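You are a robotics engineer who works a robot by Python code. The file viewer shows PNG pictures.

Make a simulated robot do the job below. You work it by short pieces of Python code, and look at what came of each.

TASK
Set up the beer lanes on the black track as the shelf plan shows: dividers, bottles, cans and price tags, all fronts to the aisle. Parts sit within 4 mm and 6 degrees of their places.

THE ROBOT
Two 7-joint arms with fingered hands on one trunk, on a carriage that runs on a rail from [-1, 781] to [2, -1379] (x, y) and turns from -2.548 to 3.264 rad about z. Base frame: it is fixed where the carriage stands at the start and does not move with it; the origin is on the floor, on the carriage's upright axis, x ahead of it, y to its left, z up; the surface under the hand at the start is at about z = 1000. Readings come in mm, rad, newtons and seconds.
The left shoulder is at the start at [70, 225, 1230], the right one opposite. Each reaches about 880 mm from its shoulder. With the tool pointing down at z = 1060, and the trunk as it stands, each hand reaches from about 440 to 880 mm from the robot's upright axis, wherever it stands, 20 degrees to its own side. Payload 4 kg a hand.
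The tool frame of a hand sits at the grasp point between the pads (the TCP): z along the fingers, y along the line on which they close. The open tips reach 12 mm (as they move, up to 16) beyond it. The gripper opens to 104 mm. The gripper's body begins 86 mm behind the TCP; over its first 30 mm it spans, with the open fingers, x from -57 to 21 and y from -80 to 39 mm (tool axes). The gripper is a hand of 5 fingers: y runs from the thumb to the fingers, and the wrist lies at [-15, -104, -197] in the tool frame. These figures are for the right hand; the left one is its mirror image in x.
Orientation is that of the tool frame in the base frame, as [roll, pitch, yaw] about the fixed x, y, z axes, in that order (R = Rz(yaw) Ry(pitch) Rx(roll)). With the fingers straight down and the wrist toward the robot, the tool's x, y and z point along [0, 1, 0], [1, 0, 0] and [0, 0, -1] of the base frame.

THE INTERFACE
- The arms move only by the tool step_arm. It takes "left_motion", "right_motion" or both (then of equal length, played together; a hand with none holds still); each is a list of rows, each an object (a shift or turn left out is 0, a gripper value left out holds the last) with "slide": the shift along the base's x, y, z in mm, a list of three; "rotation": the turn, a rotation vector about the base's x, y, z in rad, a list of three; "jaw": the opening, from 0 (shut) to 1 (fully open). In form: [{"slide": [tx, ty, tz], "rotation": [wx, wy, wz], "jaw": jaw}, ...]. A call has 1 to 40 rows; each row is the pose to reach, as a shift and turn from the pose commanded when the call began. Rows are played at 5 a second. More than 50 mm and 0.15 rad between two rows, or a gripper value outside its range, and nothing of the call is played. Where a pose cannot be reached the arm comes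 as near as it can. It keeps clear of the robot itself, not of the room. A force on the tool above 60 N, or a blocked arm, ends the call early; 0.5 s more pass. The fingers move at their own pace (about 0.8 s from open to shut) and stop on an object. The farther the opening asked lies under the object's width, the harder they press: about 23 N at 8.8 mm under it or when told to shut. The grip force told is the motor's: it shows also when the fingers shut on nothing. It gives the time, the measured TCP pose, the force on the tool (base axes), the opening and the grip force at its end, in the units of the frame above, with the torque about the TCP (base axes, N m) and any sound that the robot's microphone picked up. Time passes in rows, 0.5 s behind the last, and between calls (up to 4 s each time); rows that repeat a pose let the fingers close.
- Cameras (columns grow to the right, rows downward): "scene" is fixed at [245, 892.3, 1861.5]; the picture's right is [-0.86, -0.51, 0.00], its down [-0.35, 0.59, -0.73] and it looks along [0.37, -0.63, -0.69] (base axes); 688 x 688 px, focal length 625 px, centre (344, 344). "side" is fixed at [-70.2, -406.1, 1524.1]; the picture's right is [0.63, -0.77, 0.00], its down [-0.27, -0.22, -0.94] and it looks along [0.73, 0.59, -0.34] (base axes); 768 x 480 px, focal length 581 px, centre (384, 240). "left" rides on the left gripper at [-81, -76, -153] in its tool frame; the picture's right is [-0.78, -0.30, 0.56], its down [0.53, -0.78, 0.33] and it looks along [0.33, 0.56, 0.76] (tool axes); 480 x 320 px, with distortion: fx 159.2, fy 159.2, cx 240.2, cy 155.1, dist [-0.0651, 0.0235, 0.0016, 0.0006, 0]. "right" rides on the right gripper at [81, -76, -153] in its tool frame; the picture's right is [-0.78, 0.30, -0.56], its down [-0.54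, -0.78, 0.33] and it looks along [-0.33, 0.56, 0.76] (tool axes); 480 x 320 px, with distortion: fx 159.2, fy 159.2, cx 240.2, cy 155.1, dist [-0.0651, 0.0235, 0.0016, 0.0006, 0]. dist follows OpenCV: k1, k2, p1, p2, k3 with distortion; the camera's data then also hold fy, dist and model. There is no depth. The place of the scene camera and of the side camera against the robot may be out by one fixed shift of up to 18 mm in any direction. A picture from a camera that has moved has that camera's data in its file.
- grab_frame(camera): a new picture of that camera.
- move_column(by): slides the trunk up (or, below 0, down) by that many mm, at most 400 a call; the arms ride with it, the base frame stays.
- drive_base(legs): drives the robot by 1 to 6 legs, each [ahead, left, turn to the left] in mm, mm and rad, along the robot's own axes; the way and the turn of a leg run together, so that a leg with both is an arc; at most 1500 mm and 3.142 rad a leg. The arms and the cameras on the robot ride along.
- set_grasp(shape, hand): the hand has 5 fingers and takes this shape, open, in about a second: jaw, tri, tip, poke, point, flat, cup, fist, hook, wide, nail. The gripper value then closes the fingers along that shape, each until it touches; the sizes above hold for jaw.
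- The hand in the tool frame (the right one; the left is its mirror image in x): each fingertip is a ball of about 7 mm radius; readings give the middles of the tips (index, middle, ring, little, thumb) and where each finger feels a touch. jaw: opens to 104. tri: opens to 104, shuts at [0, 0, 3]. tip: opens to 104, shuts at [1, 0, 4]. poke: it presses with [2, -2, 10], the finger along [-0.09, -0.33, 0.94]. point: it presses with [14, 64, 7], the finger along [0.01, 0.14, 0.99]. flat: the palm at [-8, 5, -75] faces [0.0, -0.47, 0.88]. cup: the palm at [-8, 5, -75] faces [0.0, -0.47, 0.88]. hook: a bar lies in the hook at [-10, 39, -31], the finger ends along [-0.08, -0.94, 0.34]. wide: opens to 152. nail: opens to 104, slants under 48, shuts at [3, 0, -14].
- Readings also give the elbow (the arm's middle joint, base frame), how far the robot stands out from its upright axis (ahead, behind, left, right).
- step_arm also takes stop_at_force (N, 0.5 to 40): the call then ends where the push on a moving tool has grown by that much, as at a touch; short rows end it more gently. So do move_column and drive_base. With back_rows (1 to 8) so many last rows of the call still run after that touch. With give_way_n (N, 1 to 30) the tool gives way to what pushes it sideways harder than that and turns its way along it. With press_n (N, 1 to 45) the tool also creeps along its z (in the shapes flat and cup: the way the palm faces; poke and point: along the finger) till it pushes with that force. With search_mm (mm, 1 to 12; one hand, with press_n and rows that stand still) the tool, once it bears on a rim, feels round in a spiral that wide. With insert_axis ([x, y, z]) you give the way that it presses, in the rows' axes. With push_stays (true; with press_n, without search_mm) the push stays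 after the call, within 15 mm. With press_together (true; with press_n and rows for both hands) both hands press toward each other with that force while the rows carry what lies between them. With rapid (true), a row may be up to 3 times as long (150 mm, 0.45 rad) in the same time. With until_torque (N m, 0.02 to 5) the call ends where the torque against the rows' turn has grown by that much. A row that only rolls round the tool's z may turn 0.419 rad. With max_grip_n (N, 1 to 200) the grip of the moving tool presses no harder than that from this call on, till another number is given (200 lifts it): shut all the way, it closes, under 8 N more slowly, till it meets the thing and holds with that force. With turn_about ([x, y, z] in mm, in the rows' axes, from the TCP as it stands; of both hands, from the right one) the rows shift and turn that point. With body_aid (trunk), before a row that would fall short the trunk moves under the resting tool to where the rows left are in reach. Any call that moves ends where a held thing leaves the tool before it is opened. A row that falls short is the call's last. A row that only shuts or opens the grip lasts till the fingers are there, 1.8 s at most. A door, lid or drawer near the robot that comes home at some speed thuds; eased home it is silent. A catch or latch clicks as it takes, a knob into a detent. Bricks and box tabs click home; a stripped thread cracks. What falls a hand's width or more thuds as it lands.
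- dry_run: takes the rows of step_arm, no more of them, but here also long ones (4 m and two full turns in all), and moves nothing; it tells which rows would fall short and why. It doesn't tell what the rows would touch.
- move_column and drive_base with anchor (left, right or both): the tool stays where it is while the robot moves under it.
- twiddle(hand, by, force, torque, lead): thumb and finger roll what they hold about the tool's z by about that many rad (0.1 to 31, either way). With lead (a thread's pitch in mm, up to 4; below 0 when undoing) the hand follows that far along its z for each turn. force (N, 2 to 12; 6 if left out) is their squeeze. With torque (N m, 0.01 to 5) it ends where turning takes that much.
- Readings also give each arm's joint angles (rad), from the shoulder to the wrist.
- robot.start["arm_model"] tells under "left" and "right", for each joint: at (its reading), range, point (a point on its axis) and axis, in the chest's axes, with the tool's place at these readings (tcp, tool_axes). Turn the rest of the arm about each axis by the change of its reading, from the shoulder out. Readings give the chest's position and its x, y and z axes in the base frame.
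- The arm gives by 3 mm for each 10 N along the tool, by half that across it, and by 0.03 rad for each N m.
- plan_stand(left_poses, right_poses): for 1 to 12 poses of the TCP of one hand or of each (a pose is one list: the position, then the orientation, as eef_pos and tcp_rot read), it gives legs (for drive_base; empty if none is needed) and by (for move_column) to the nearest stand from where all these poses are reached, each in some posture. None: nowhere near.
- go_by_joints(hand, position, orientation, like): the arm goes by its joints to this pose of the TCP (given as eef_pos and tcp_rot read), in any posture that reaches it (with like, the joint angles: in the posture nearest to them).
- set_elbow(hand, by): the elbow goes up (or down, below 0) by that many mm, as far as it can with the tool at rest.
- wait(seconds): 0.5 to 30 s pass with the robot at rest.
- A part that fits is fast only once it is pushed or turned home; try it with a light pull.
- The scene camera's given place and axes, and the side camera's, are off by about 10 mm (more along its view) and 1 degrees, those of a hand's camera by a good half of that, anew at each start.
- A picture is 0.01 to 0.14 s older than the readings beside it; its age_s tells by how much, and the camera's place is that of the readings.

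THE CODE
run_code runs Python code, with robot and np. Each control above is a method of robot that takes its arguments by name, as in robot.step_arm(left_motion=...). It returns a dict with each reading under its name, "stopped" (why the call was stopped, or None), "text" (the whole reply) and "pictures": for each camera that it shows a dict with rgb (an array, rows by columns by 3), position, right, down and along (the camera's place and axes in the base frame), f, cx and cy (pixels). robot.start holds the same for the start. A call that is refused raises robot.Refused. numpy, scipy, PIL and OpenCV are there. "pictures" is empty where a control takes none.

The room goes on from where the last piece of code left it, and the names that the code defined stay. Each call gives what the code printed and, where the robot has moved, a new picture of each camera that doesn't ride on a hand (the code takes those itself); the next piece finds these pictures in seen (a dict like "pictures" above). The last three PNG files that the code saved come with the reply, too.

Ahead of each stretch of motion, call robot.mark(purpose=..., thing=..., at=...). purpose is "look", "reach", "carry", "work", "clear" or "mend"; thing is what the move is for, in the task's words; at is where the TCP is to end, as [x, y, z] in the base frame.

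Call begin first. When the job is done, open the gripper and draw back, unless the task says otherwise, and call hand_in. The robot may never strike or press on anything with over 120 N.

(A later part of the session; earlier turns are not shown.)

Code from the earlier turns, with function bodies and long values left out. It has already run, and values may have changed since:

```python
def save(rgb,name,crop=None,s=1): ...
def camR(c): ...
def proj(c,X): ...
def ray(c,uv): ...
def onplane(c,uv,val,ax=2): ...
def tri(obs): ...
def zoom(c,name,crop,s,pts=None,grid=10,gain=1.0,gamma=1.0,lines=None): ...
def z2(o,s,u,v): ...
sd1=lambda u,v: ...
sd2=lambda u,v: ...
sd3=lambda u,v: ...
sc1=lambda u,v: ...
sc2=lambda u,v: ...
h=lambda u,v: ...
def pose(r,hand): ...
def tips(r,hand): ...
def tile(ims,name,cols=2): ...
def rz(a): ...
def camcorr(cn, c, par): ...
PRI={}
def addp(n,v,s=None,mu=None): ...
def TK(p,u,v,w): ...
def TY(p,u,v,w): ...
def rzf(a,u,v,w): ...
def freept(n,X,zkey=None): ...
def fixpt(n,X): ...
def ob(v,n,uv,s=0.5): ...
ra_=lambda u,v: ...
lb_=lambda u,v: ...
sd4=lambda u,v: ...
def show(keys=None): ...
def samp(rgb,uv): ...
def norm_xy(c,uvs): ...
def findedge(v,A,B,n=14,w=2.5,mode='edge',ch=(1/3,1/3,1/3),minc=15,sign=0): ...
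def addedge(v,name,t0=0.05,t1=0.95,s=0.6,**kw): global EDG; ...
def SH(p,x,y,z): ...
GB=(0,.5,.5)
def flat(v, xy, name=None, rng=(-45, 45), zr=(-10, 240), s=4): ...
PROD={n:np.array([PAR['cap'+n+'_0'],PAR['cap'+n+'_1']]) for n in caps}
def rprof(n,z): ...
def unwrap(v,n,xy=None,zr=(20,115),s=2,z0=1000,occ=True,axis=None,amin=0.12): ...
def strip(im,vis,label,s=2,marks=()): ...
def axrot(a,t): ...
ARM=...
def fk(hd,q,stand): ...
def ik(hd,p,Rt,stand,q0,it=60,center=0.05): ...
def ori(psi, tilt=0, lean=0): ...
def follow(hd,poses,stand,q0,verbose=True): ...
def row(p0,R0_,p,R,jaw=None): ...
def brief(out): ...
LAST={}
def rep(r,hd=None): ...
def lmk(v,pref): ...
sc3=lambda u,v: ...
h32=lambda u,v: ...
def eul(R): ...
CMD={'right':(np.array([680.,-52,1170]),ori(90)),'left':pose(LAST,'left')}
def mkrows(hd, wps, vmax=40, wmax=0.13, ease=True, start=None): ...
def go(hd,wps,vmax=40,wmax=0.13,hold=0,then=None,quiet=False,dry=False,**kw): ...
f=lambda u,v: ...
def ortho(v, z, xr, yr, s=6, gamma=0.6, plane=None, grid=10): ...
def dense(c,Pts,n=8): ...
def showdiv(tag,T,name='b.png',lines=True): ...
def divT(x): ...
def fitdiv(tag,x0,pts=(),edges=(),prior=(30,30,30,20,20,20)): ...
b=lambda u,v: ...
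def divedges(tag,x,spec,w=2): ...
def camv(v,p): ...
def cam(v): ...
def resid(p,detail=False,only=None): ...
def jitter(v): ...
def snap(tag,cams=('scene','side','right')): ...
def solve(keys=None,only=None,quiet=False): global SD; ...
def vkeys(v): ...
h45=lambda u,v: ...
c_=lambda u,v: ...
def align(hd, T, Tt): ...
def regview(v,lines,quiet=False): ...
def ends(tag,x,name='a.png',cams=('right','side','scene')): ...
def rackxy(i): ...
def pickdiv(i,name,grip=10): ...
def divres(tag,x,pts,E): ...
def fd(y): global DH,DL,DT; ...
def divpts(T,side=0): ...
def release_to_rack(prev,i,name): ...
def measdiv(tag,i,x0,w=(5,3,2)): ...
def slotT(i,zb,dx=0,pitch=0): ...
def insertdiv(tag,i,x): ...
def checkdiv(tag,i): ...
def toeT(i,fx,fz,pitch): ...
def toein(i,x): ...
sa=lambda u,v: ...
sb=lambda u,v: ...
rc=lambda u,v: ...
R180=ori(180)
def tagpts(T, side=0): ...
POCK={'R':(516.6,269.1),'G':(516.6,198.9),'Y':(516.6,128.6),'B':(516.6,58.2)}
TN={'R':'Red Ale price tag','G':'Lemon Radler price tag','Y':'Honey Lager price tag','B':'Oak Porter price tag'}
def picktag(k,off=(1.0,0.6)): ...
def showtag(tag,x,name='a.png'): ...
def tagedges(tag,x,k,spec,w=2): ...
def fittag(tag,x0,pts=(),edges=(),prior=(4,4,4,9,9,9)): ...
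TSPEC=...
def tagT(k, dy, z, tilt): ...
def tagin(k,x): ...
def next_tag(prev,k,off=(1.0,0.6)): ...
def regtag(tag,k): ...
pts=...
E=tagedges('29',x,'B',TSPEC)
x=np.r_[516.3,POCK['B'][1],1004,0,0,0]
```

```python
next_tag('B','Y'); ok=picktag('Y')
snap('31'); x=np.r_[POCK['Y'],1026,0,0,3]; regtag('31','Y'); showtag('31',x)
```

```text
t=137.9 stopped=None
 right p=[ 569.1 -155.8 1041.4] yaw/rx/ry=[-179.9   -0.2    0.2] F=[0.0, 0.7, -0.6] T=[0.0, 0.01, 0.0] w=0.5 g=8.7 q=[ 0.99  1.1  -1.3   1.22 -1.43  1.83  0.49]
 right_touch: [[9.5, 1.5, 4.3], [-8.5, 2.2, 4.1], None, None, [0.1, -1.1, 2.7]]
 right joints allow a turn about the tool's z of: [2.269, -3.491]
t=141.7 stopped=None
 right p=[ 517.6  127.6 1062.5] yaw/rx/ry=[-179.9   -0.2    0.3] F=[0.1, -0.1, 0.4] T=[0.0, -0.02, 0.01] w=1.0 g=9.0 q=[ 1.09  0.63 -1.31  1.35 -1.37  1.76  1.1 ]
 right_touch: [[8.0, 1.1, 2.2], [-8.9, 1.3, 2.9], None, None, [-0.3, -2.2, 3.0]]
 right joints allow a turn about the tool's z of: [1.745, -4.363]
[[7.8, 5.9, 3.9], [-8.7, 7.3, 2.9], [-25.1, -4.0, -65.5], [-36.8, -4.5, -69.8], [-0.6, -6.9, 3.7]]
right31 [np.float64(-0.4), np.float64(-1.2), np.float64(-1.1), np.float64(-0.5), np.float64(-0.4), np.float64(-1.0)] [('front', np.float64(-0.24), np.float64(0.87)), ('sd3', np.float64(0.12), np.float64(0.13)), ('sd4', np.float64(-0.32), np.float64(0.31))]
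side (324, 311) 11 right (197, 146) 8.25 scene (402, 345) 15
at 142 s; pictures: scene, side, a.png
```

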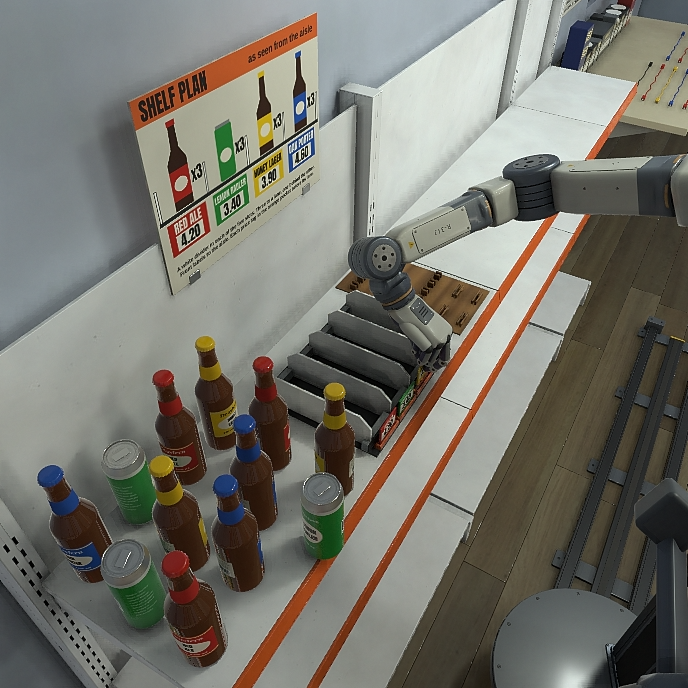

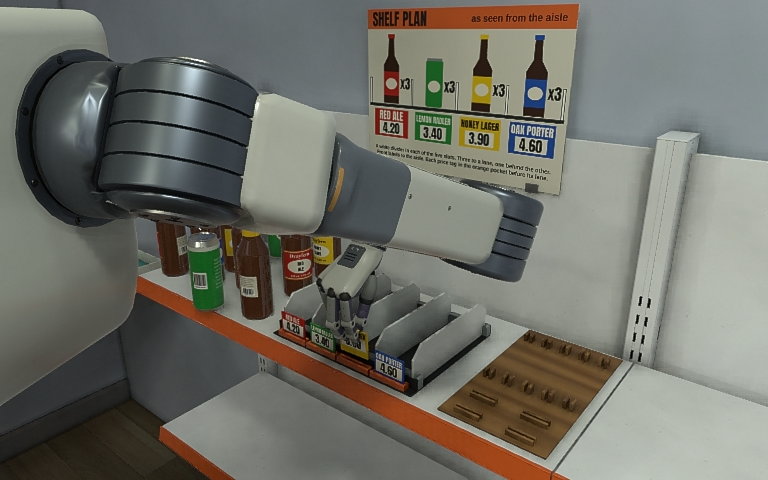

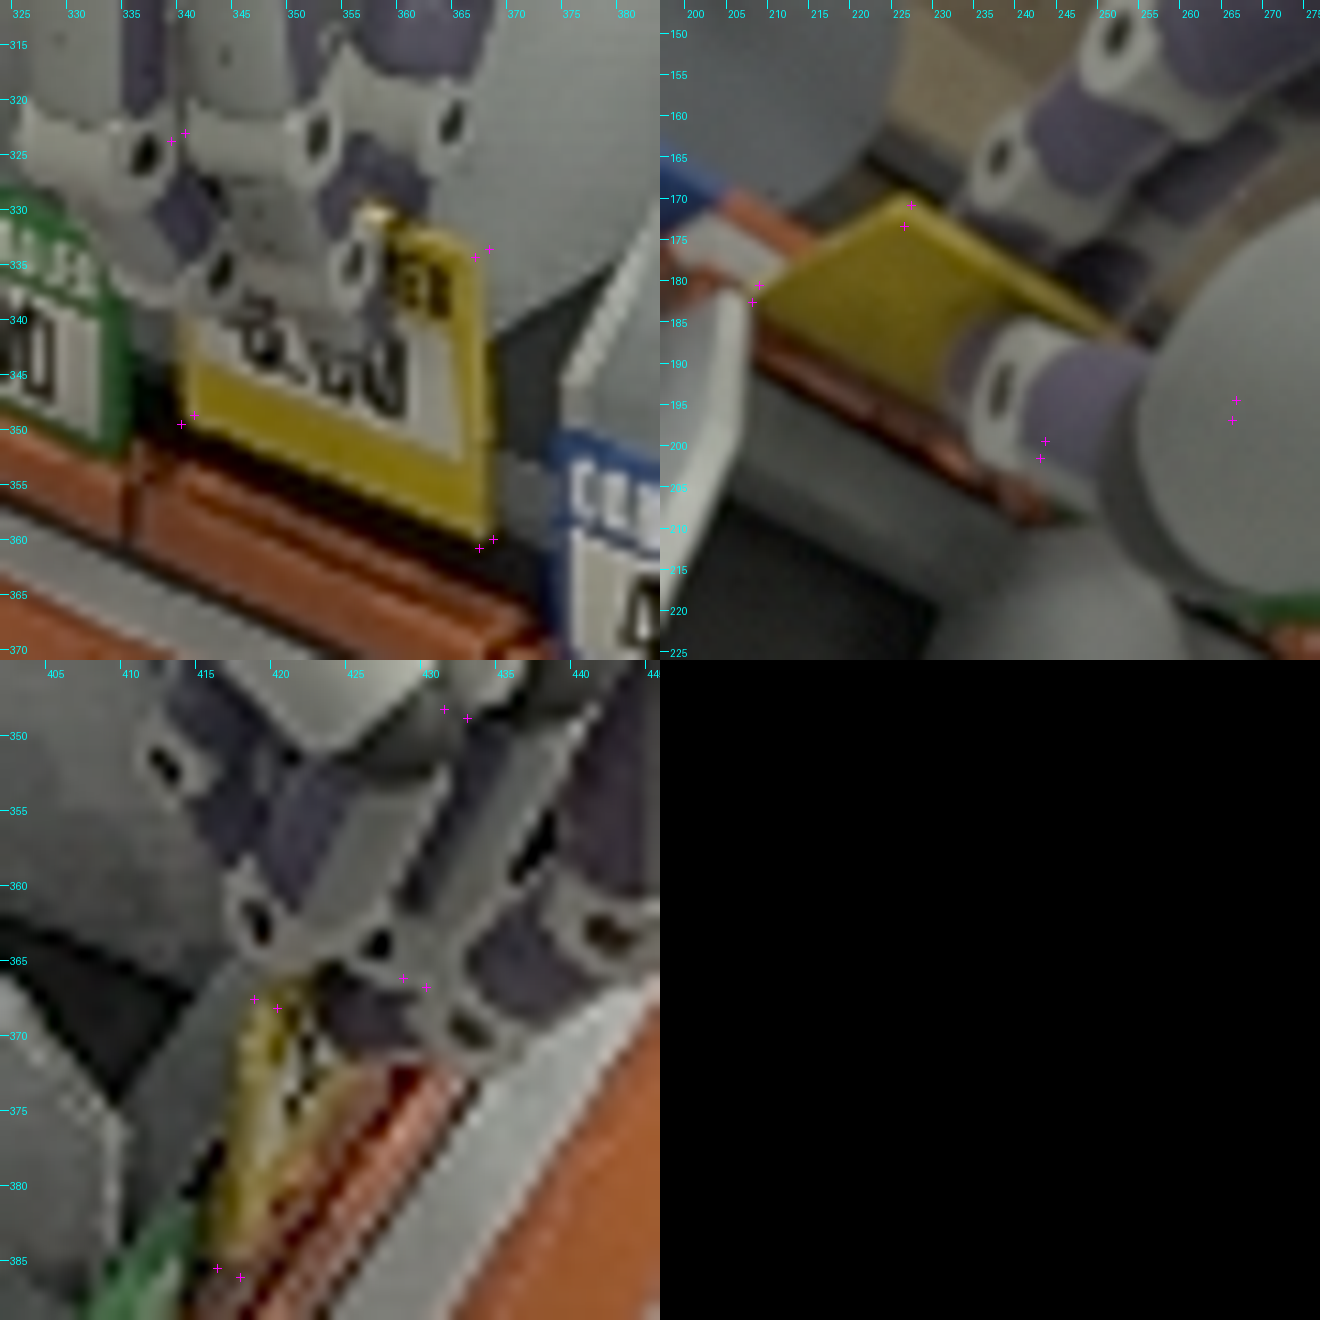

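```python
pts=[('side',0,-1,(341,349.7)),('side',3,-1,(367.8,360.5)),('side',2,-1,(366.5,334)),('right',2,1,(225.8,171.8)),('right',3,1,(208,182.5)),('scene',1,1,(418.5,367.5)),('scene',0,-1,(417.3,385))]
x=fittag('31',x,pts); xa=x.copy()
E=tagedges('31',x,'Y',TSPEC); x=fittag('31',x,pts,E)
if np.linalg.norm(x[:3]-xa[:3])<1.2:
    x=(x+xa)/2
    r=tagin('Y',x); snap('32'); x=np.r_[516.3,POCK['Y'][1],1004,0,0,0]; showtag('32',x)
```

```text
tag [ 517.4  128.  1026.4] rx/ry/rz deg [-0.4 -1.4  0.1] sd [0.5 0.5 0.6 1.4 1.7 1.5] rms 0.91 BL [ 517.3  156.  1026.2] BR [ 517.4  100.  1026.6]
tag [ 517.2  128.2 1026.3] rx/ry/rz deg [ 0.4 -1.6  0.2] sd [0.3 0.4 0.4 1.2 1.  0.9] rms 0.71 BL [ 517.1  156.2 1026.5] BR [ 517.3  100.2 1026.1]
t=144.5 stopped=None
 right p=[ 516.7  128.3 1041. ] yaw/rx/ry=[179.9  -0.2   1.3] F=[0.4, 0.7, 2.2] T=[-0.04, 0.05, 0.01] w=1.1 g=9.1 q=[ 1.06  0.61 -1.32  1.29 -1.38  1.75  1.06]
 right_touch: [[8.0, 0.4, 3.2], [-9.0, 1.0, 3.1], None, None, [-0.9, -1.9, 2.9]]
 right joints allow a turn about the tool's z of: [1.745, -4.363]
side (324, 324) 11 right (197, 144) 8.25 scene (401, 353) 15
at 145 s; pictures: scene, side, a.png
```

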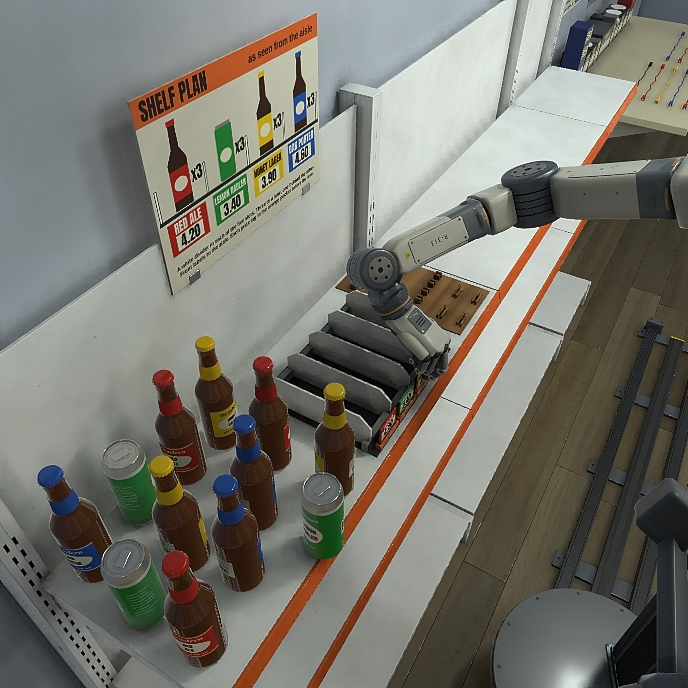

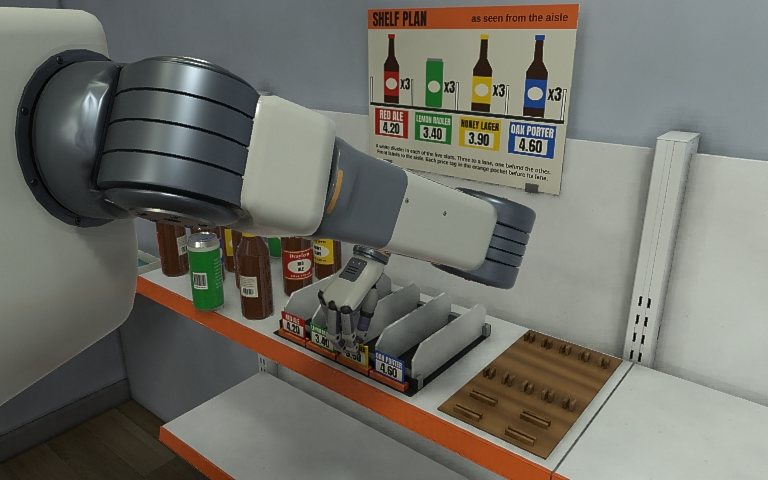

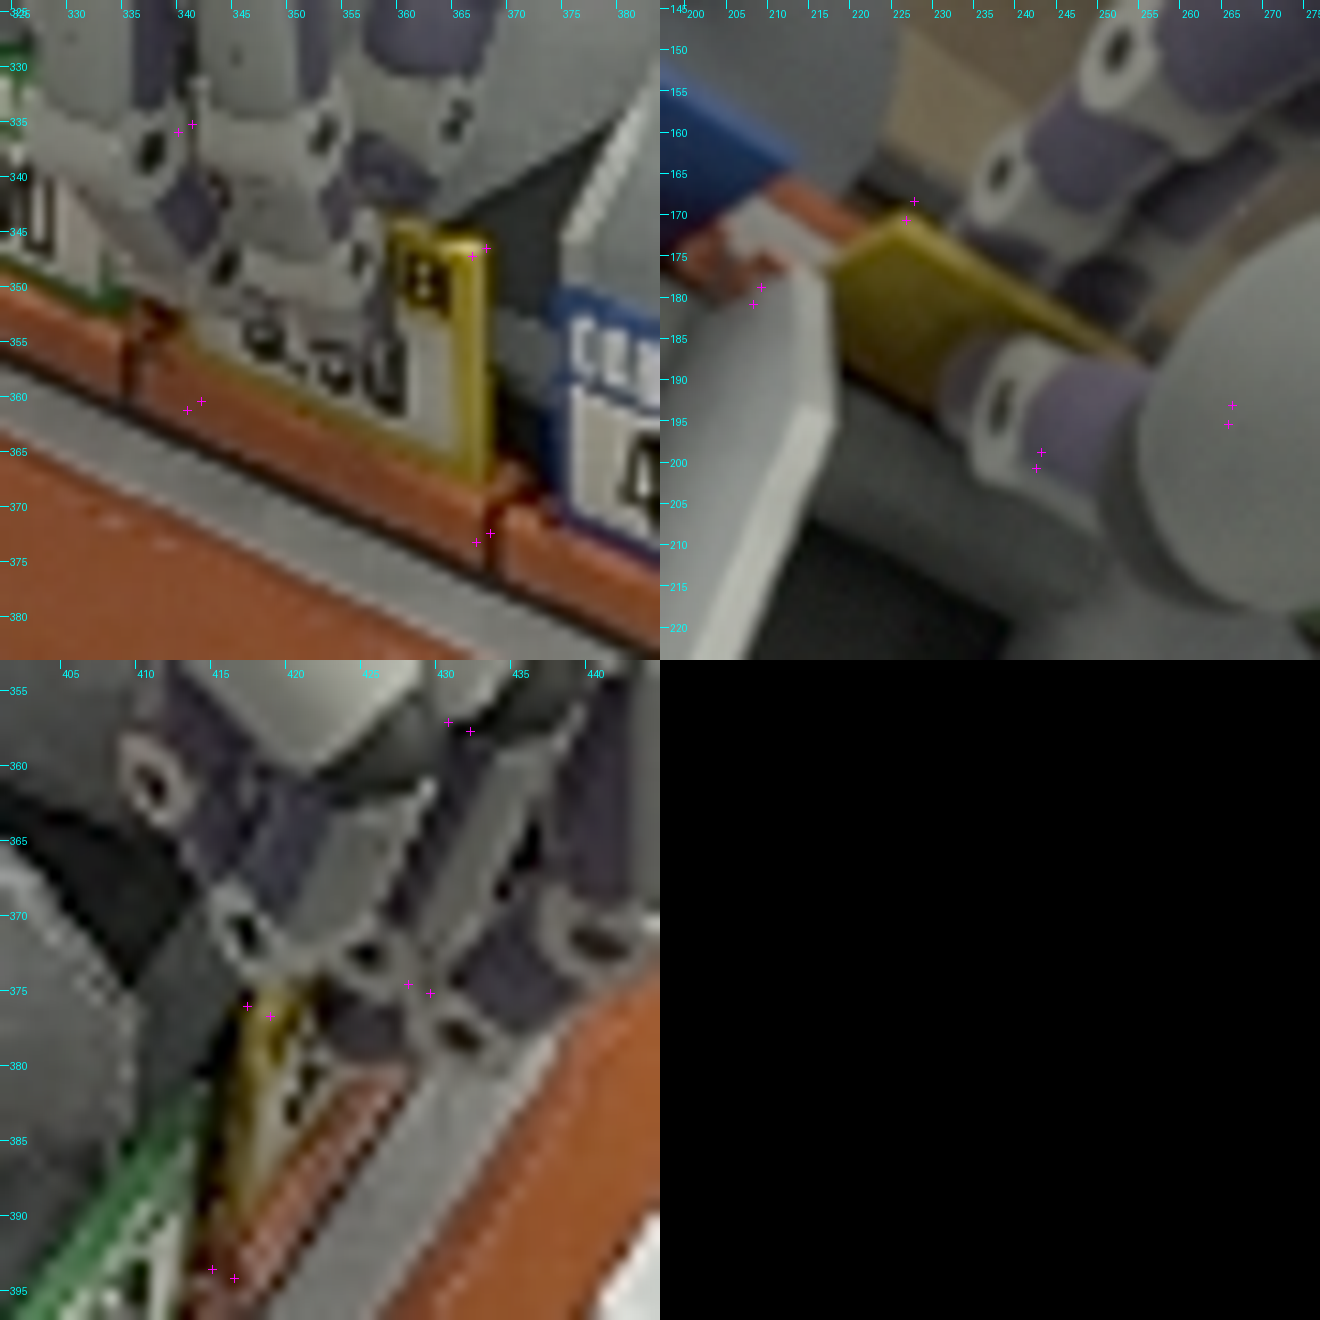

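```python
def handsph(hd,w):
    a=w/2; s=[(0,-7.5-a,3,7.5),(0,-19.5-a*.62,-16,9.5),(0,-31-a*.35,-46,12),(0,-42-a*.1,-70,17)]
    for x in(9,-9): s+=[(x,7+a,3.5,7),(x,16+a*.8,-10,9),(x,28+a*.45,-33,9.5),(x,27+a*.15,-55,9.5),(x,27,-72,11)]
    s+=[(-27,22,-38,9),(-27,-2,-40,9),(-42,18,-48,9),(-40,-3,-50,9),(-30,25,-65,11),(-47,20,-72,11),(-8,10,-92,30),(-33,5,-90,26),(-18,-25,-112,36),(-15,-55,-137,38),(-15,-80,-165,42),(-15,-104,-197,50),(85,-83,-162,27),(45,-85,-165,14)]
    s=np.array(s,float)
    if hd=='left': s[:,0]*=-1
    return s
def armsph(pts):
    o=[]
    for t in np.linspace(0,1,6): o.append(np.r_[pts[3]+(pts[5]-pts[3])*t,55 if t==0 else 45])
    return np.array(o)
ZS=np.arange(0,228,6.)
def clearance(sph,items):
    # items: name -> (x,y,z0); gives the least gap and to what
    best=(1e9,'')
    for n,q in items.items():
        H=145 if n[0]=='C' else 227; zs=np.r_[ZS[ZS<H],H]; rs=rprof(n,zs)
        d=np.hypot(sph[:,0]-q[0],sph[:,1]-q[1])
        g=np.hypot(np.maximum(d[:,None]-rs,0),sph[:,2][:,None]-(q[2]+zs))-sph[:,3][:,None]
        if g.min()<best[0]: best=(g.min(),n)
    g=(846-sph[:,0]-sph[:,3]).min()
    if g<best[0]: best=(g,'wall')
    d=np.sqrt(np.maximum(816-sph[:,0],0)**2+np.maximum(abs(sph[:,1]-775)-22,0)**2+np.maximum(sph[:,2]-1365,0)**2)-sph[:,3]
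    if d.min()<best[0]: best=(d.min(),'upright')
    return best
def handclear(hd,p,R,w,items,pts=None):
    s=handsph(hd,w); W=np.c_[p+s[:,:3]@R.T,s[:,3]]
    if pts is not None: W=np.r_[W,armsph(pts)]
    return clearance(W,items)
ITEMS={n:np.r_[q,1000] for n,q in PROD.items()}
FACE=dict(R1=239,R2=107,R3=108,Y1=19,Y2=179,Y3=260,B1=257,B2=258,B3=100,C1=76,C2=258,C3=293)
LANE={'R':269.0,'C':198.7,'Y':128.4,'B':58.2}
rest={n:q for n,q in ITEMS.items() if n[0]!='B'}
for n in ['C1','C2','C3']:
    o={m:q for m,q in rest.items() if m!=n}
    print(n,[(psi,int(handclear('left',np.r_[PROD[n],1128],ori(psi),76,o)[0])) for psi in range(-200,61,20)])
PLAN=[('B1',699,25),('B2',637,25),('B3',575,-25),('C1',574,-85),('C2',636,-8),('C3',698,25),('Y2',699,-15),('Y3',637,25),('Y1',575,-105),('R1',699,15),('R2',637,-45),('R3',575,-40)]
def simplan(stand,verbose=False):
    q=np.array(LAST['left_joint angles']); res=[]
    for n,X,psi in PLAN:
        zg=1128 if n[0]=='C' else 1216; d=(180-FACE[n]+180)%360-180; s=PROD[n]; Y=LANE[n[0]]
        lift=245 if n not in('R1','R2','R3','C1') else 90
        ps=[(np.r_[s,zg+120],ori(psi)),(np.r_[s,zg],ori(psi)),(np.r_[s,zg+lift],ori(psi)),(np.r_[(s[0]+X)/2,(s[1]+Y)/2,zg+lift],ori(psi+d/2)),((X,Y,zg+(170 if n[0]=='Y' else 90)),ori(psi+d)),((X,Y,zg),ori(psi+d))]
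        out=follow('left',ps,stand,q,False); q=out[-1][0]
        mg=[min(np.min(o[0]-ARM['left']['rng'][:,0]),np.min(ARM['left']['rng'][:,1]-o[0])) for o in out]
        res.append('%s %d/%d'%(n,max(o[1] for o in out),np.degrees(min(mg))))
        if verbose: print(n,[np.round(o[0],1).tolist() for o in (out[1],out[2],out[5])])
    print(stand,' '.join(res))
for stand in [(250,-0.4,1440),(330,-0.4,1440),(300,-0.65,1440),(380,-0.65,1440)]: simplan(stand)
```

```text
C1 [(-200, 24), (-180, 30), (-160, 31), (-140, 29), (-120, 32), (-100, 25), (-80, 19), (-60, 19), (-40, 23), (-20, 34), (0, 50), (20, 66), (40, 46), (60, 36)]
C2 [(-200, -67), (-180, -78), (-160, -77), (-140, -64), (-120, -39), (-100, -7), (-80, 8), (-60, 13), (-40, 18), (-20, 19), (0, 18), (20, 19), (40, 24), (60, 15)]
C3 [(-200, 15), (-180, 14), (-160, 12), (-140, 18), (-120, 12), (-100, 7), (-80, 7), (-60, 11), (-40, 23), (-20, 21), (0, 11), (20, 8), (40, 13), (60, 19)]
(250, -0.4, 1440) B1 0/1 B2 0/2 B3 0/9 C1 0/9 C2 0/38 C3 0/31 Y2 0/23 Y3 0/9 Y1 0/7 R1 0/26 R2 0/7 R3 0/2
(330, -0.4, 1440) B1 0/1 B2 3/1 B3 0/5 C1 0/9 C2 0/37 C3 0/24 Y2 0/25 Y3 0/7 Y1 0/4 R1 0/23 R2 0/8 R3 0/6
(300, -0.65, 1440) B1 16/1 B2 0/1 B3 154/1 C1 0/1 C2 0/38 C3 0/19 Y2 0/14 Y3 0/10 Y1 81/1 R1 0/23 R2 0/11 R3 0/1
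(380, -0.65, 1440) B1 29/1 B2 93/1 B3 246/1 C1 0/1 C2 0/35 C3 0/26 Y2 0/16 Y3 9/1 Y1 0/3 R1 0/17 R2 0/2 R3 0/2
at 145 s; pictures: none, as the robot has not moved
```

```python
def simplan(stand,verbose=False):
    q=np.array(LAST['left_joint angles']); res=[]; rg=ARM['left']['rng']
    for n,X,psi in PLAN:
        zg=1128 if n[0]=='C' else 1216; d=(180-FACE[n]+180)%360-180; s=PROD[n]; Y=LANE[n[0]]
        lift=245 if n not in('R1','R2','R3','C1') else 90
        ps=[(np.r_[s,zg+120],ori(psi)),(np.r_[s,zg],ori(psi)),(np.r_[s,zg+lift],ori(psi)),(np.r_[(s[0]+X)/2,(s[1]+Y)/2,zg+lift],ori(psi+d/2)),((X,Y,zg+(170 if n[0]=='Y' else 90)),ori(psi+d)),((X,Y,zg),ori(psi+d))]
        out=follow('left',ps,stand,q,False); q=out[-1][0]
        M=np.array([np.minimum(o[0]-rg[:,0],rg[:,1]-o[0]) for o in out]); i,j=np.unravel_index(M.argmin(),M.shape)
        res.append('%s %d/%d(p%dj%d)'%(n,max(o[1] for o in out),np.degrees(M.min()),i,j+1))
    print(stand,' '.join(res))
for stand in [(250,-0.4,1443),(220,-0.25,1443),(280,-0.25,1443),(200,-0.1,1443),(260,-0.1,1443)]: simplan(stand)
```

```text
(250, -0.4, 1443) B1 0/1(p2j6) B2 0/3(p2j6) B3 0/9(p4j6) C1 0/9(p4j6) C2 0/38(p3j6) C3 0/31(p3j6) Y2 0/23(p2j6) Y3 0/10(p2j6) Y1 0/7(p4j6) R1 0/26(p2j6) R2 0/7(p4j6) R3 0/2(p4j6)
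(220, -0.25, 1443) B1 0/5(p2j6) B2 0/7(p2j6) B3 768/1(p3j4) C1 980/1(p0j4) C2 1101/1(p0j4) C3 1121/1(p0j4) Y2 951/1(p0j4) Y3 993/1(p0j4) Y1 850/1(p0j4) R1 892/1(p0j4) R2 987/1(p0j4) R3 1030/1(p0j4)
(280, -0.25, 1443) B1 0/6(p2j6) B2 0/5(p2j6) B3 0/3(p4j2) C1 0/11(p4j6) C2 0/39(p3j6) C3 0/25(p2j6) Y2 0/29(p2j6) Y3 0/14(p2j6) Y1 0/6(p4j6) R1 0/28(p2j6) R2 0/11(p4j6) R3 0/8(p4j6)
(200, -0.1, 1443) B1 0/12(p2j6) B2 0/13(p2j6) B3 40/2(p1j4) C1 0/14(p4j6) C2 0/37(p3j6) C3 0/30(p2j6) Y2 0/31(p3j6) Y3 0/21(p2j6) Y1 0/9(p4j6) R1 0/34(p2j6) R2 0/14(p4j6) R3 0/10(p4j6)
(260, -0.1, 1443) B1 0/12(p2j6) B2 0/12(p2j6) B3 791/1(p3j4) C1 938/1(p0j4) C2 1043/1(p0j4) C3 1055/1(p0j4) Y2 0/22(p4j2) Y3 0/19(p2j6) Y1 0/6(p4j6) R1 0/32(p2j6) R2 0/14(p4j6) R3 0/11(p4j6)
at 145 s; pictures: none, as the robot has not moved
```

```python
PLAN=[('B1',699,5),('B2',637,5),('B3',575,-32),('C1',574,-105),('C2',636,-12),('C3',698,23),('Y2',699,-15),('Y3',637,10),('Y1',575,-130),('R1',699,5),('R2',637,-60),('R3',575,-65)]
S2=(275,-0.35,1440); simplan(S2)
def tostand(p,R,a,b):
    Q=rz(b[1]-a[1]); return Q@(np.array(p,float)-[0,a[0],0])+[0,b[0],0],Q@R
for ln in(45,-45): print(ln,ori(25,0,ln)[:,2])
pp,RP=np.array([290,-40,1110.]),ori(25,0,-45)
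if RP[0,2]<0: RP=ori(25,0,45)
p1,R1=tostand(pp,RP,S2,stand); print(p1,R1[:,2])
qa=follow('right',[((500,125,1130),R180)],stand,np.array(LAST['right_joint angles']))[0][0]
for seed in([0.3,1.0,-0.6,2.0,-1.5,.6,-1.6],[0.0,0.6,-0.3,2.0,-1.4,.8,-1.6],[0.3,1.0,-0.6,2.0,1.5,-.6,1.6]):
    qb,ep,er,pts=ik('right',p1,R1,stand,seed,200); print(np.round(qb,2).tolist(),ep,er,pts[3],pts[5], 'final elbow',tostand(pts[3],np.eye(3),stand,S2)[0])
    for t in np.linspace(0,1,6):
        p,R,pts,_=fk('right',qa*(1-t)+qb*t,stand); s=handsph('right',20); W=p+s[:,:3]@R.T; m=W[:,0]+s[:,3]>495
        print('   ',p.round(),'lowest over shelf',(W[m,2]-s[m,3]).min().round() if m.any() else None,'ymax',(W[:,1]+s[:,3]).max().round())
```

```text
(275, -0.35, 1440) B1 0/7(p2j6) B2 0/11(p2j6) B3 0/10(p4j6) C1 0/19(p4j6) C2 0/37(p3j6) C3 0/29(p2j6) Y2 0/26(p2j6) Y3 0/16(p2j6) Y1 0/3(p2j6) R1 0/31(p2j6) R2 0/15(p4j6) R3 0/13(p4j6)
45 [-0.6 -0.3 -0.7]
-45 [ 0.6  0.3 -0.7]
[ 358.9   26.5 1110. ] [ 0.5  0.4 -0.7]
[ 500.  125. 1130.] err 0 0.00 [ 1.41  0.25 -1.67  1.13 -1.19  1.84  0.81] elbow [ 369.  -69. 1388.] wrist [ 604.  140. 1327.]
[-0.54, 1.19, -0.28, 2.17, -2.59, -0.29, -2.96] 0.07123427110683395 0.00031232817575681807 [ -35.4 -277.7 1320.3] [ 203.5 -120.3 1175.7] final elbow [-167.4 -237.2 1320.3]
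    [ 500.  125. 1130.] lowest over shelf 1119.0 ymax 190.0
    [ 491.  181. 1020.] lowest over shelf 1018.0 ymax 195.0
    [485. 171. 986.] lowest over shelf 961.0 ymax 186.0
    [456. 104. 992.] lowest over shelf None ymax 120.0
    [ 408.   38. 1030.] lowest over shelf None ymax 51.0
    [ 359.   26. 1110.] lowest over shelf None ymax 50.0
[-0.37, 0.15, 0.43, 2.12, -1.56, 1.13, -2.98] 53.60301962152684 1.383555014899879 [ -63.6  -20.7 1124.8] [ 225.7 -145.2 1184.8] final elbow [-131.    18.7 1124.8]
    [ 500.  125. 1130.] lowest over shelf 1119.0 ymax 190.0
    [ 436.  286. 1127.] lowest over shelf 1160.0 ymax 303.0
    [ 415.  341. 1204.] lowest over shelf 1181.0 ymax 354.0
    [ 427.  281. 1251.] lowest over shelf 1184.0 ymax 302.0
    [ 422.  163. 1225.] lowest over shelf None ymax 180.0
    [ 372.   23. 1162.] lowest over shelf None ymax 37.0
[-0.58, 1.14, -0.22, 2.17, 0.36, 0.26, 0.36] 0.0340695116706753 6.159583954189813e-05 [ -46.3 -270.  1309.7] [ 203.4 -120.1 1175.7] final elbow [-176.  -227.1 1309.7]
    [ 500.  125. 1130.] lowest over shelf 1119.0 ymax 190.0
    [ 408.  227. 1097.] lowest over shelf 1113.0 ymax 246.0
    [ 394.  241. 1133.] lowest over shelf 1098.0 ymax 258.0
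    [ 410.  171. 1148.] lowest over shelf None ymax 192.0
    [ 402.   81. 1134.] lowest over shelf None ymax 103.0
    [ 359.   27. 1110.] lowest over shelf None ymax 50.0
at 145 s; pictures: none, as the robot has not moved
```

```python
p,R=CMD['right']
robot.mark(purpose='clear',thing=TN['Y'],at=[359,26,1110])
go('right',[(p+[0,0,0.3],R,0.14)],hold=1,quiet=True)
r=go('right',[(p+[-1,0,45],R,None,22),((480,110,1135),R180,None,35)])
qa=np.array(r['right_joint angles']); qb=np.array([-0.58,1.14,-0.22,2.17,0.36,0.26,0.36])
qb,ep,er,pts=ik('right',p1,R1,stand,[-0.3,1.1,-0.5,2.17,-0.2,0.26,0.9],200); print(np.round(qb,2).tolist(),ep,er,tostand(pts[3],np.eye(3),stand,S2)[0])
okp=True
for t in np.linspace(0,1,9):
    pq,Rq,pts,_=fk('right',qa*(1-t)+qb*t,stand); s=handsph('right',20); W=pq+s[:,:3]@Rq.T; m=W[:,0]+s[:,3]>495
    lo=(W[m,2]-s[m,3]).min() if m.any() else 9999; print(pq.round(),round(lo),(W[:,1]+s[:,3]).max().round(),end=' | ')
```

```text
t=147.6 stopped=None
 right p=[ 480.8  110.7 1135.3] yaw/rx/ry=[179.9  -0.2   0.1] F=[0.3, -0.6, -0.5] T=[0.02, 0.01, 0.02] w=15.9 g=0.0 q=[ 1.13  0.76 -1.25  1.63 -1.26  1.81  1.3 ]
 right joints allow a turn about the tool's z of: [1.745, -4.363]
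[-0.61, 1.04, -0.12, 2.17, -0.1, 0.25, 0.78] 0.033463107231630686 5.072050748189946e-05 [-190.4 -205.8 1289. ]
[ 415.   17. 1145.] 1244 79.0 | [ 383.   78. 1127.] 1228 113.0 | [ 363.  122. 1132.] 1205 146.0 | [ 356.  145. 1146.] 9999 167.0 | [ 361.  147. 1159.] 9999 167.0 | [ 370.  130. 1163.] 9999 152.0 | [ 376.  100. 1156.] 9999 123.0 | [ 374.   64. 1137.] 9999 87.0 | [ 359.   27. 1110.] 9999 50.0 |
at 148 s; pictures: scene, side
```

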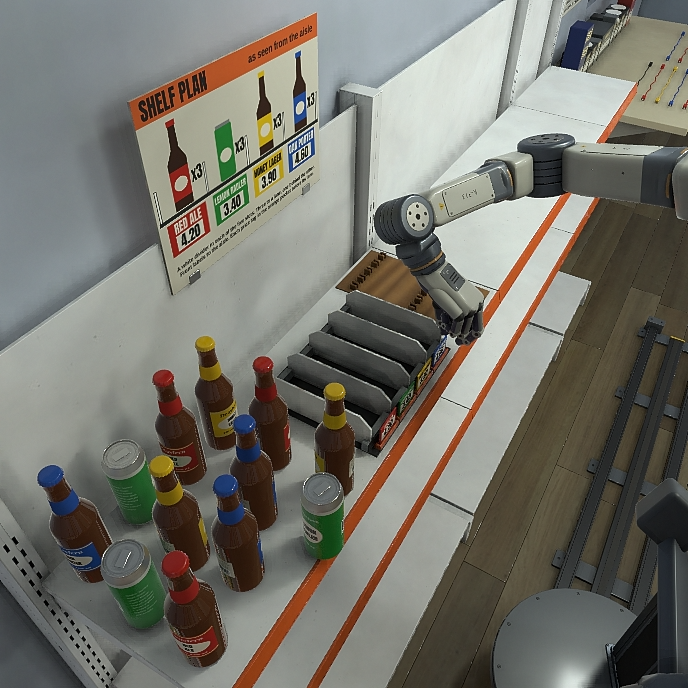

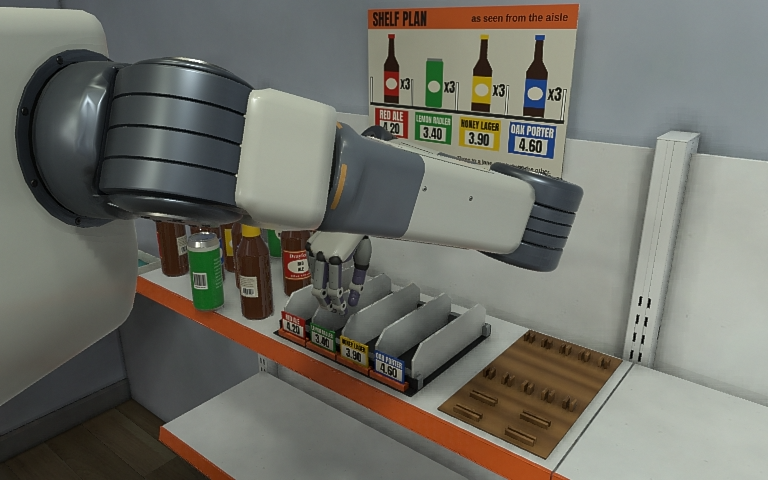

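```python
def curstand(r=None):
    r=r or LAST; a=r['chest axes'][0]; return (r['chest position'][1],float(np.arctan2(a[1],a[0])),r['chest position'][2])
ST=curstand(); print(ST)
pp=np.array([270,-50,1120.]); p1,R1=tostand(pp,RP,S2,ST); print(p1)
for seed in ([-0.3,1.1,-0.5,2.17,-0.2,0.26,0.9],[-0.3,1.2,-0.5,2.17,-0.8,0.26,1.5]):
  qb,ep,er,pts=ik('right',p1,R1,ST,seed,200); print(np.round(qb,2).tolist(),round(ep,1),tostand(pts[3],np.eye(3),ST,S2)[0])
  for t in np.linspace(0,1,9):
    pq,Rq,pts,_=fk('right',qa*(1-t)+qb*t,ST); s=handsph('right',20); W=pq+s[:,:3]@Rq.T; m=W[:,0]+s[:,3]>495
    lo=(W[m,2]-s[m,3]).min() if m.any() else 9999; print(pq.round(),round(lo),(W[:,1]+s[:,3]).max().round(),end=' | ')
  print()
```

```text
(127.9, 0.3950834161415737, 1432.9)
[ 418.8   72.1 1120. ]
[-0.8, 1.07, 0.06, 2.23, -0.05, 0.29, 0.77] 0.1 [-209.2 -207.  1306.2]
[ 481.  111. 1135.] 1124 177.0 | [ 420.  148. 1118.] 1186 185.0 | [ 380.  174. 1124.] 1154 195.0 | [ 364.  186. 1141.] 1160 206.0 | [ 368.  185. 1156.] 1138 204.0 | [ 384.  169. 1162.] 9999 188.0 | [ 403.  143. 1157.] 9999 162.0 | [ 416.  109. 1142.] 9999 131.0 | [ 419.   72. 1120.] 9999 96.0 | 
[-0.78, 0.94, 0.12, 2.23, -0.55, 0.33, 1.23] 0.0 [-223.5 -176.3 1276.8]
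[ 481.  111. 1135.] 1124 177.0 | [ 427.  149. 1113.] 1155 191.0 | [ 389.  176. 1110.] 1163 204.0 | [ 370.  191. 1118.] 1163 213.0 | [ 368.  192. 1128.] 1143 214.0 | [ 378.  178. 1134.] 9999 200.0 | [ 393.  152. 1134.] 9999 172.0 | [ 409.  115. 1128.] 9999 137.0 | [ 419.   72. 1120.] 9999 96.0 |
at 148 s; pictures: none, as the robot has not moved
```

```python
qb,ep,er,pts=ik('right',p1,R1,ST,[-0.3,1.1,-0.5,2.17,-0.2,0.26,0.9],200)
r=robot.go_by_joints(hand='right',position=[float(v) for v in p1],orientation=eul(R1),like=[float(v) for v in qb]); rep(r,'right')
if r['stopped'] is None:
    robot.mark(purpose='reach',thing='first Oak Porter bottle',at=[614,506,1216])
    hd0=ST[1]
    r=robot.drive_base(legs=[[0,0,-0.35-hd0],[float(147*np.sin(-0.35)),float(147*np.cos(-0.35)),0]]); rep(r)
    ST=curstand(); print(ST)
    CMD['left']=pose(r,'left'); CMD['right']=pose(r,'right')
    snap('33',('scene','side','right','left'))
    zoom(cam('right33'),'a.png',(0,0,480,320),3,lmk('right33',('mat','cap','tray')),gamma=.7,grid=20)
    zoom(cam('left33'),'b.png',(0,0,480,320),3,lmk('left33',('mat','cap','tray')),gamma=.7,grid=20)
```

```text
t=151.9 stopped=None
 right p=[ 418.4   72.8 1120. ] yaw/rx/ry=[ 59.8  40.7 -20.7] F=[0.0, 0.1, -0.6] T=[-0.01, -0.03, 0.0] w=16.0 g=0.0 q=[-0.8   1.07  0.06  2.23 -0.08  0.28  0.79]
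t=155.4 stopped=None
 left p=[ 626.3  594.8 1440.7] yaw/rx/ry=[-20.    0.3   0. ] F=[0.0, -1.1, -0.4] T=[0.06, 0.04, 0.01] w=103.7 g=0.0 q=[ 1.26  1.44 -0.57  1.64  1.46 -1.63  0.14]
 right p=[ 269.8  -54.3 1119.2] yaw/rx/ry=[ 18.1  17.4 -42.1] F=[-1.1, -0.1, 0.4] T=[0.05, 0.01, 0.05] w=16.0 g=0.0 q=[-0.8   1.07  0.06  2.23 -0.08  0.28  0.79]
(270.1, -0.3487282853364064, 1432.8)
at 155 s; pictures: scene, side, a.png, b.png
```

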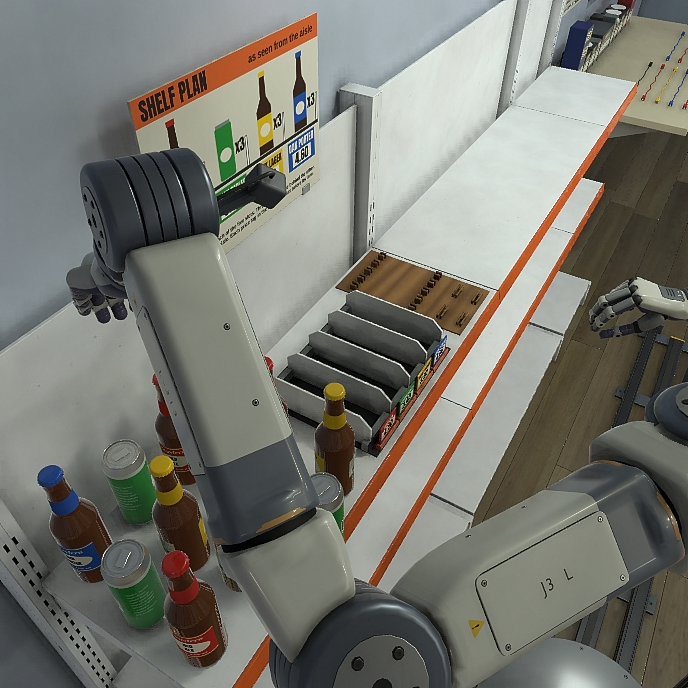

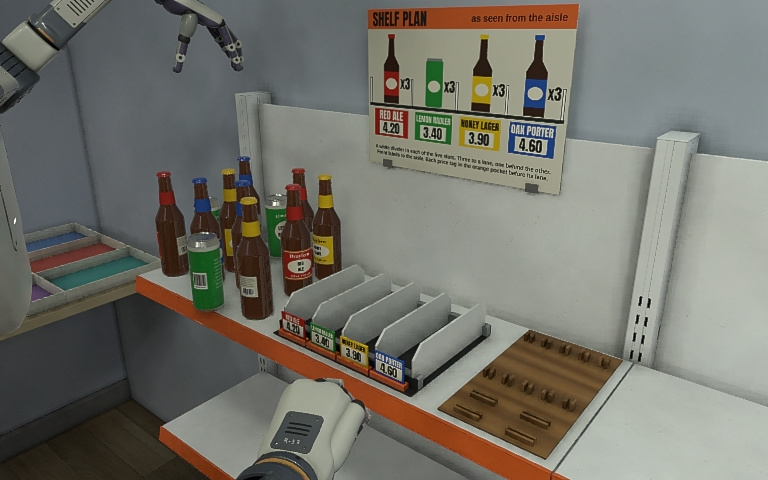

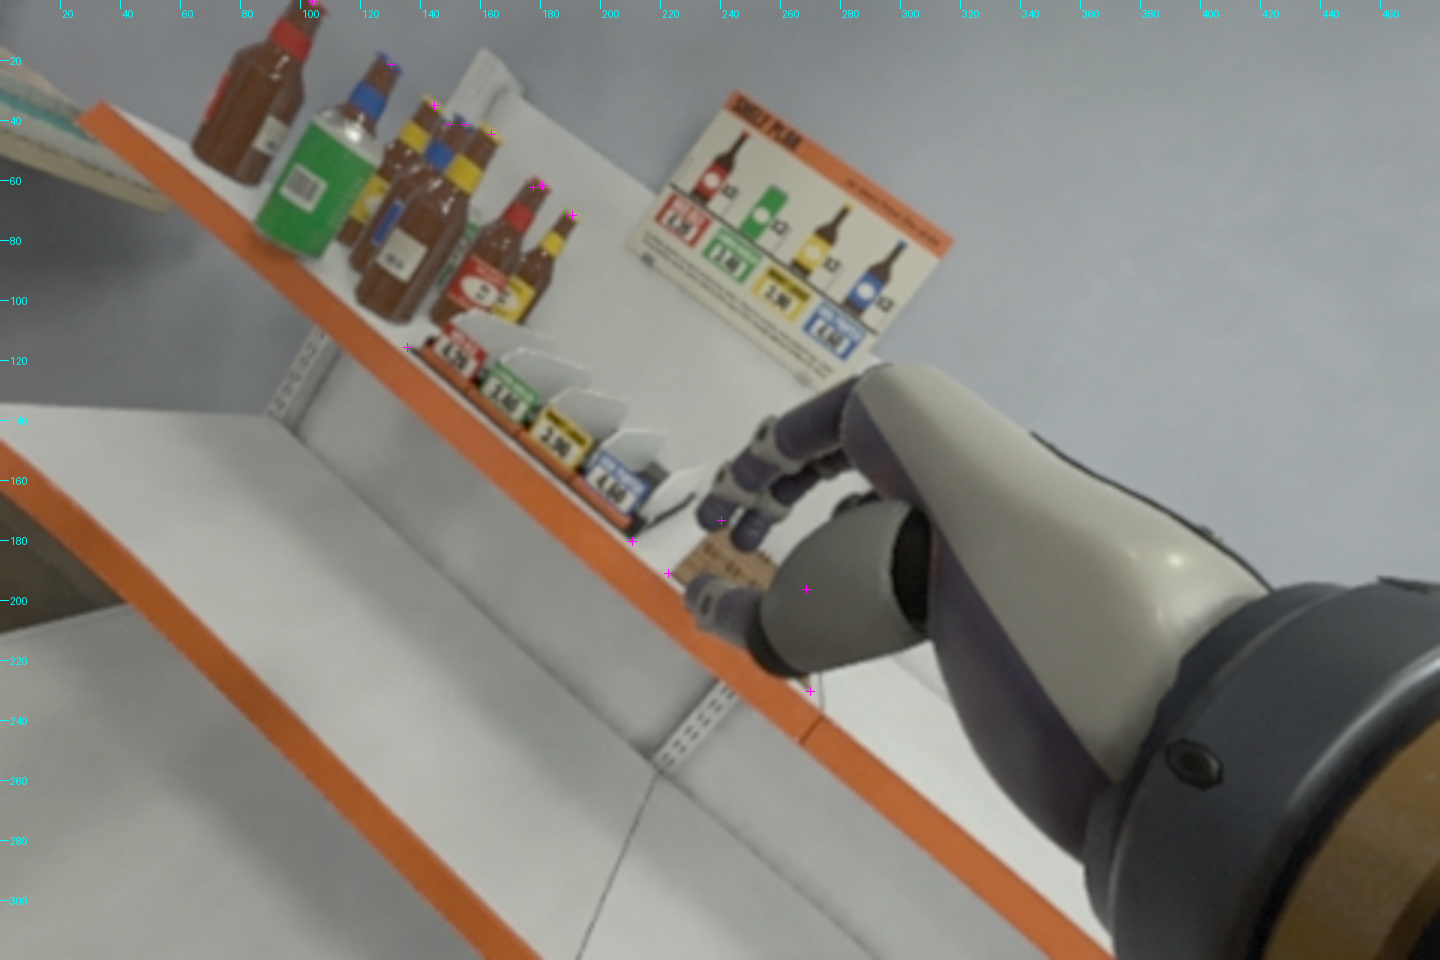

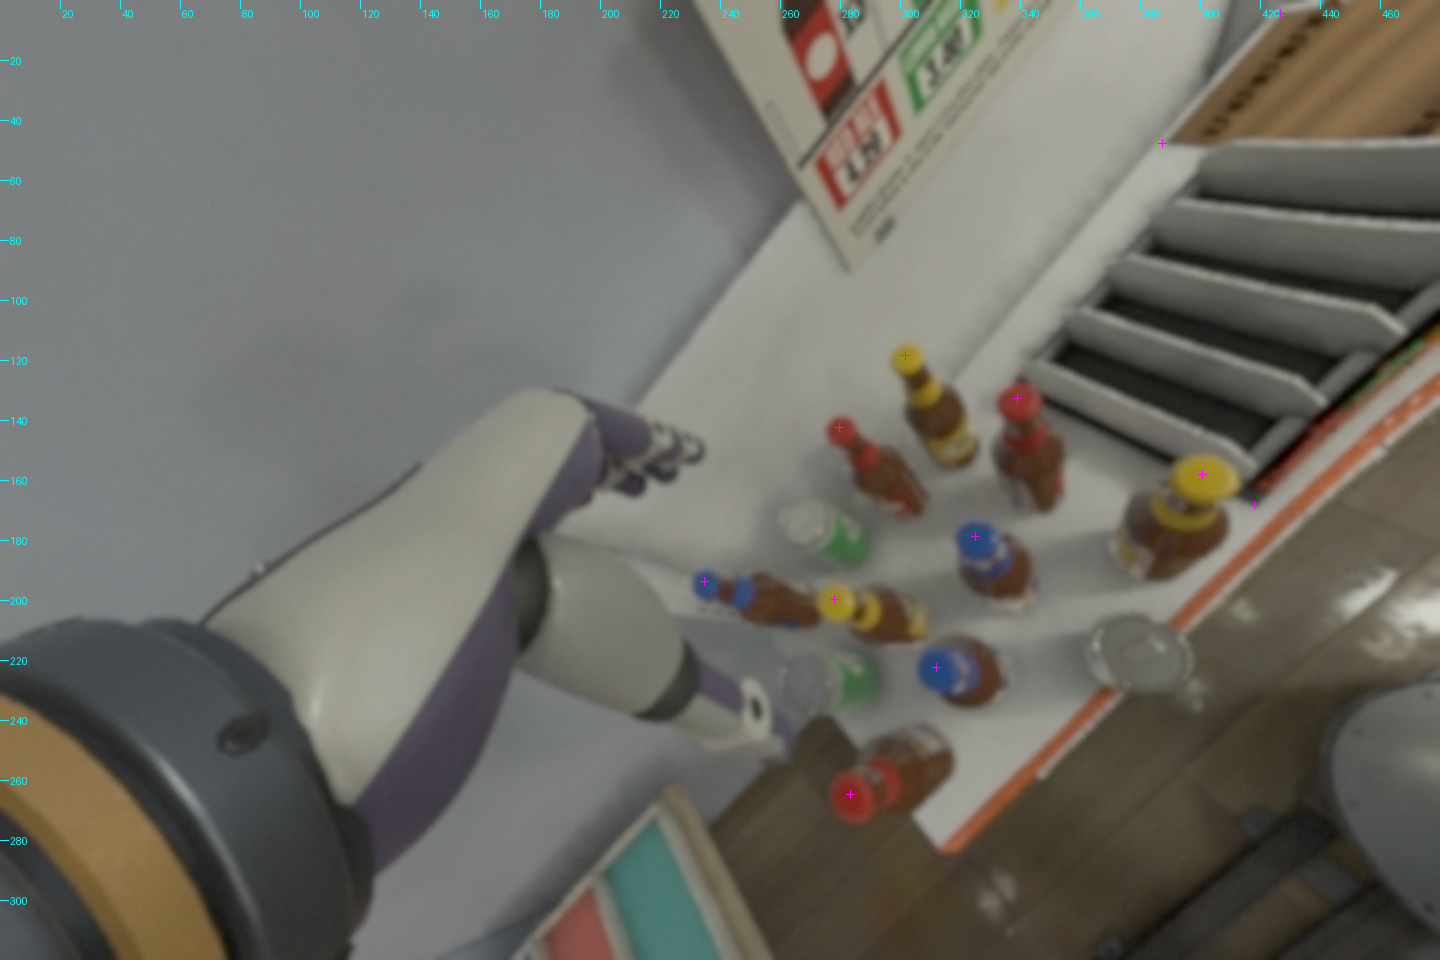

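```python
h3=lambda u,v:z2((0,0),3,u,v)
for n,q in dict(Y2=(906,359),R1=(1019,401),R2=(841,430),Y1=(1206,478),B1=(977,540),B3=(705,585),Y3=(835,603),B2=(937,670),R3=(853,797)).items(): ob('left33','cap'+n,h3(*q),.6)
ob('left33','sgBL',h3(853,273),.8)
T33=tips(LAST,'left')
for i in range(5): fixpt('L33tip%d'%i,T33[i])
addedge('left33','front',0.45,0.72,n=14,ch=GB,w=3)
for i in range(3): addedge('left33','sd%d'%i,0.1,.9,mode='ridge',s=1.2,w=3)
for a in 'xyz': PRI['right33_d'+a]=(0,2); PRI['right33_r'+a]=(0,3)
for n,q in dict(TL=(736,90),TR=(955,241),BL=(625,245)).items(): ob('right33','sg'+n,h3(*q),.8)
ob('right33','matFL',h3(408,347),.8); ob('right33','matFR',h3(635,538),.8)
addedge('right33','front',0.05,0.98,n=24,ch=GB,w=2.5); addedge('right33','sgT',ch=(1,0,-1))
tile([zoom(cam('side33'),None,(165,30,255,85),9,proj(cam('side33'),T33),gamma=.7,grid=5),zoom(cam('side33'),None,(150,150,340,215),7,lmk('side33','cap'),gamma=.7,grid=5)],'a.png',1)
```

```text
at 155 s; pictures: a.png
```

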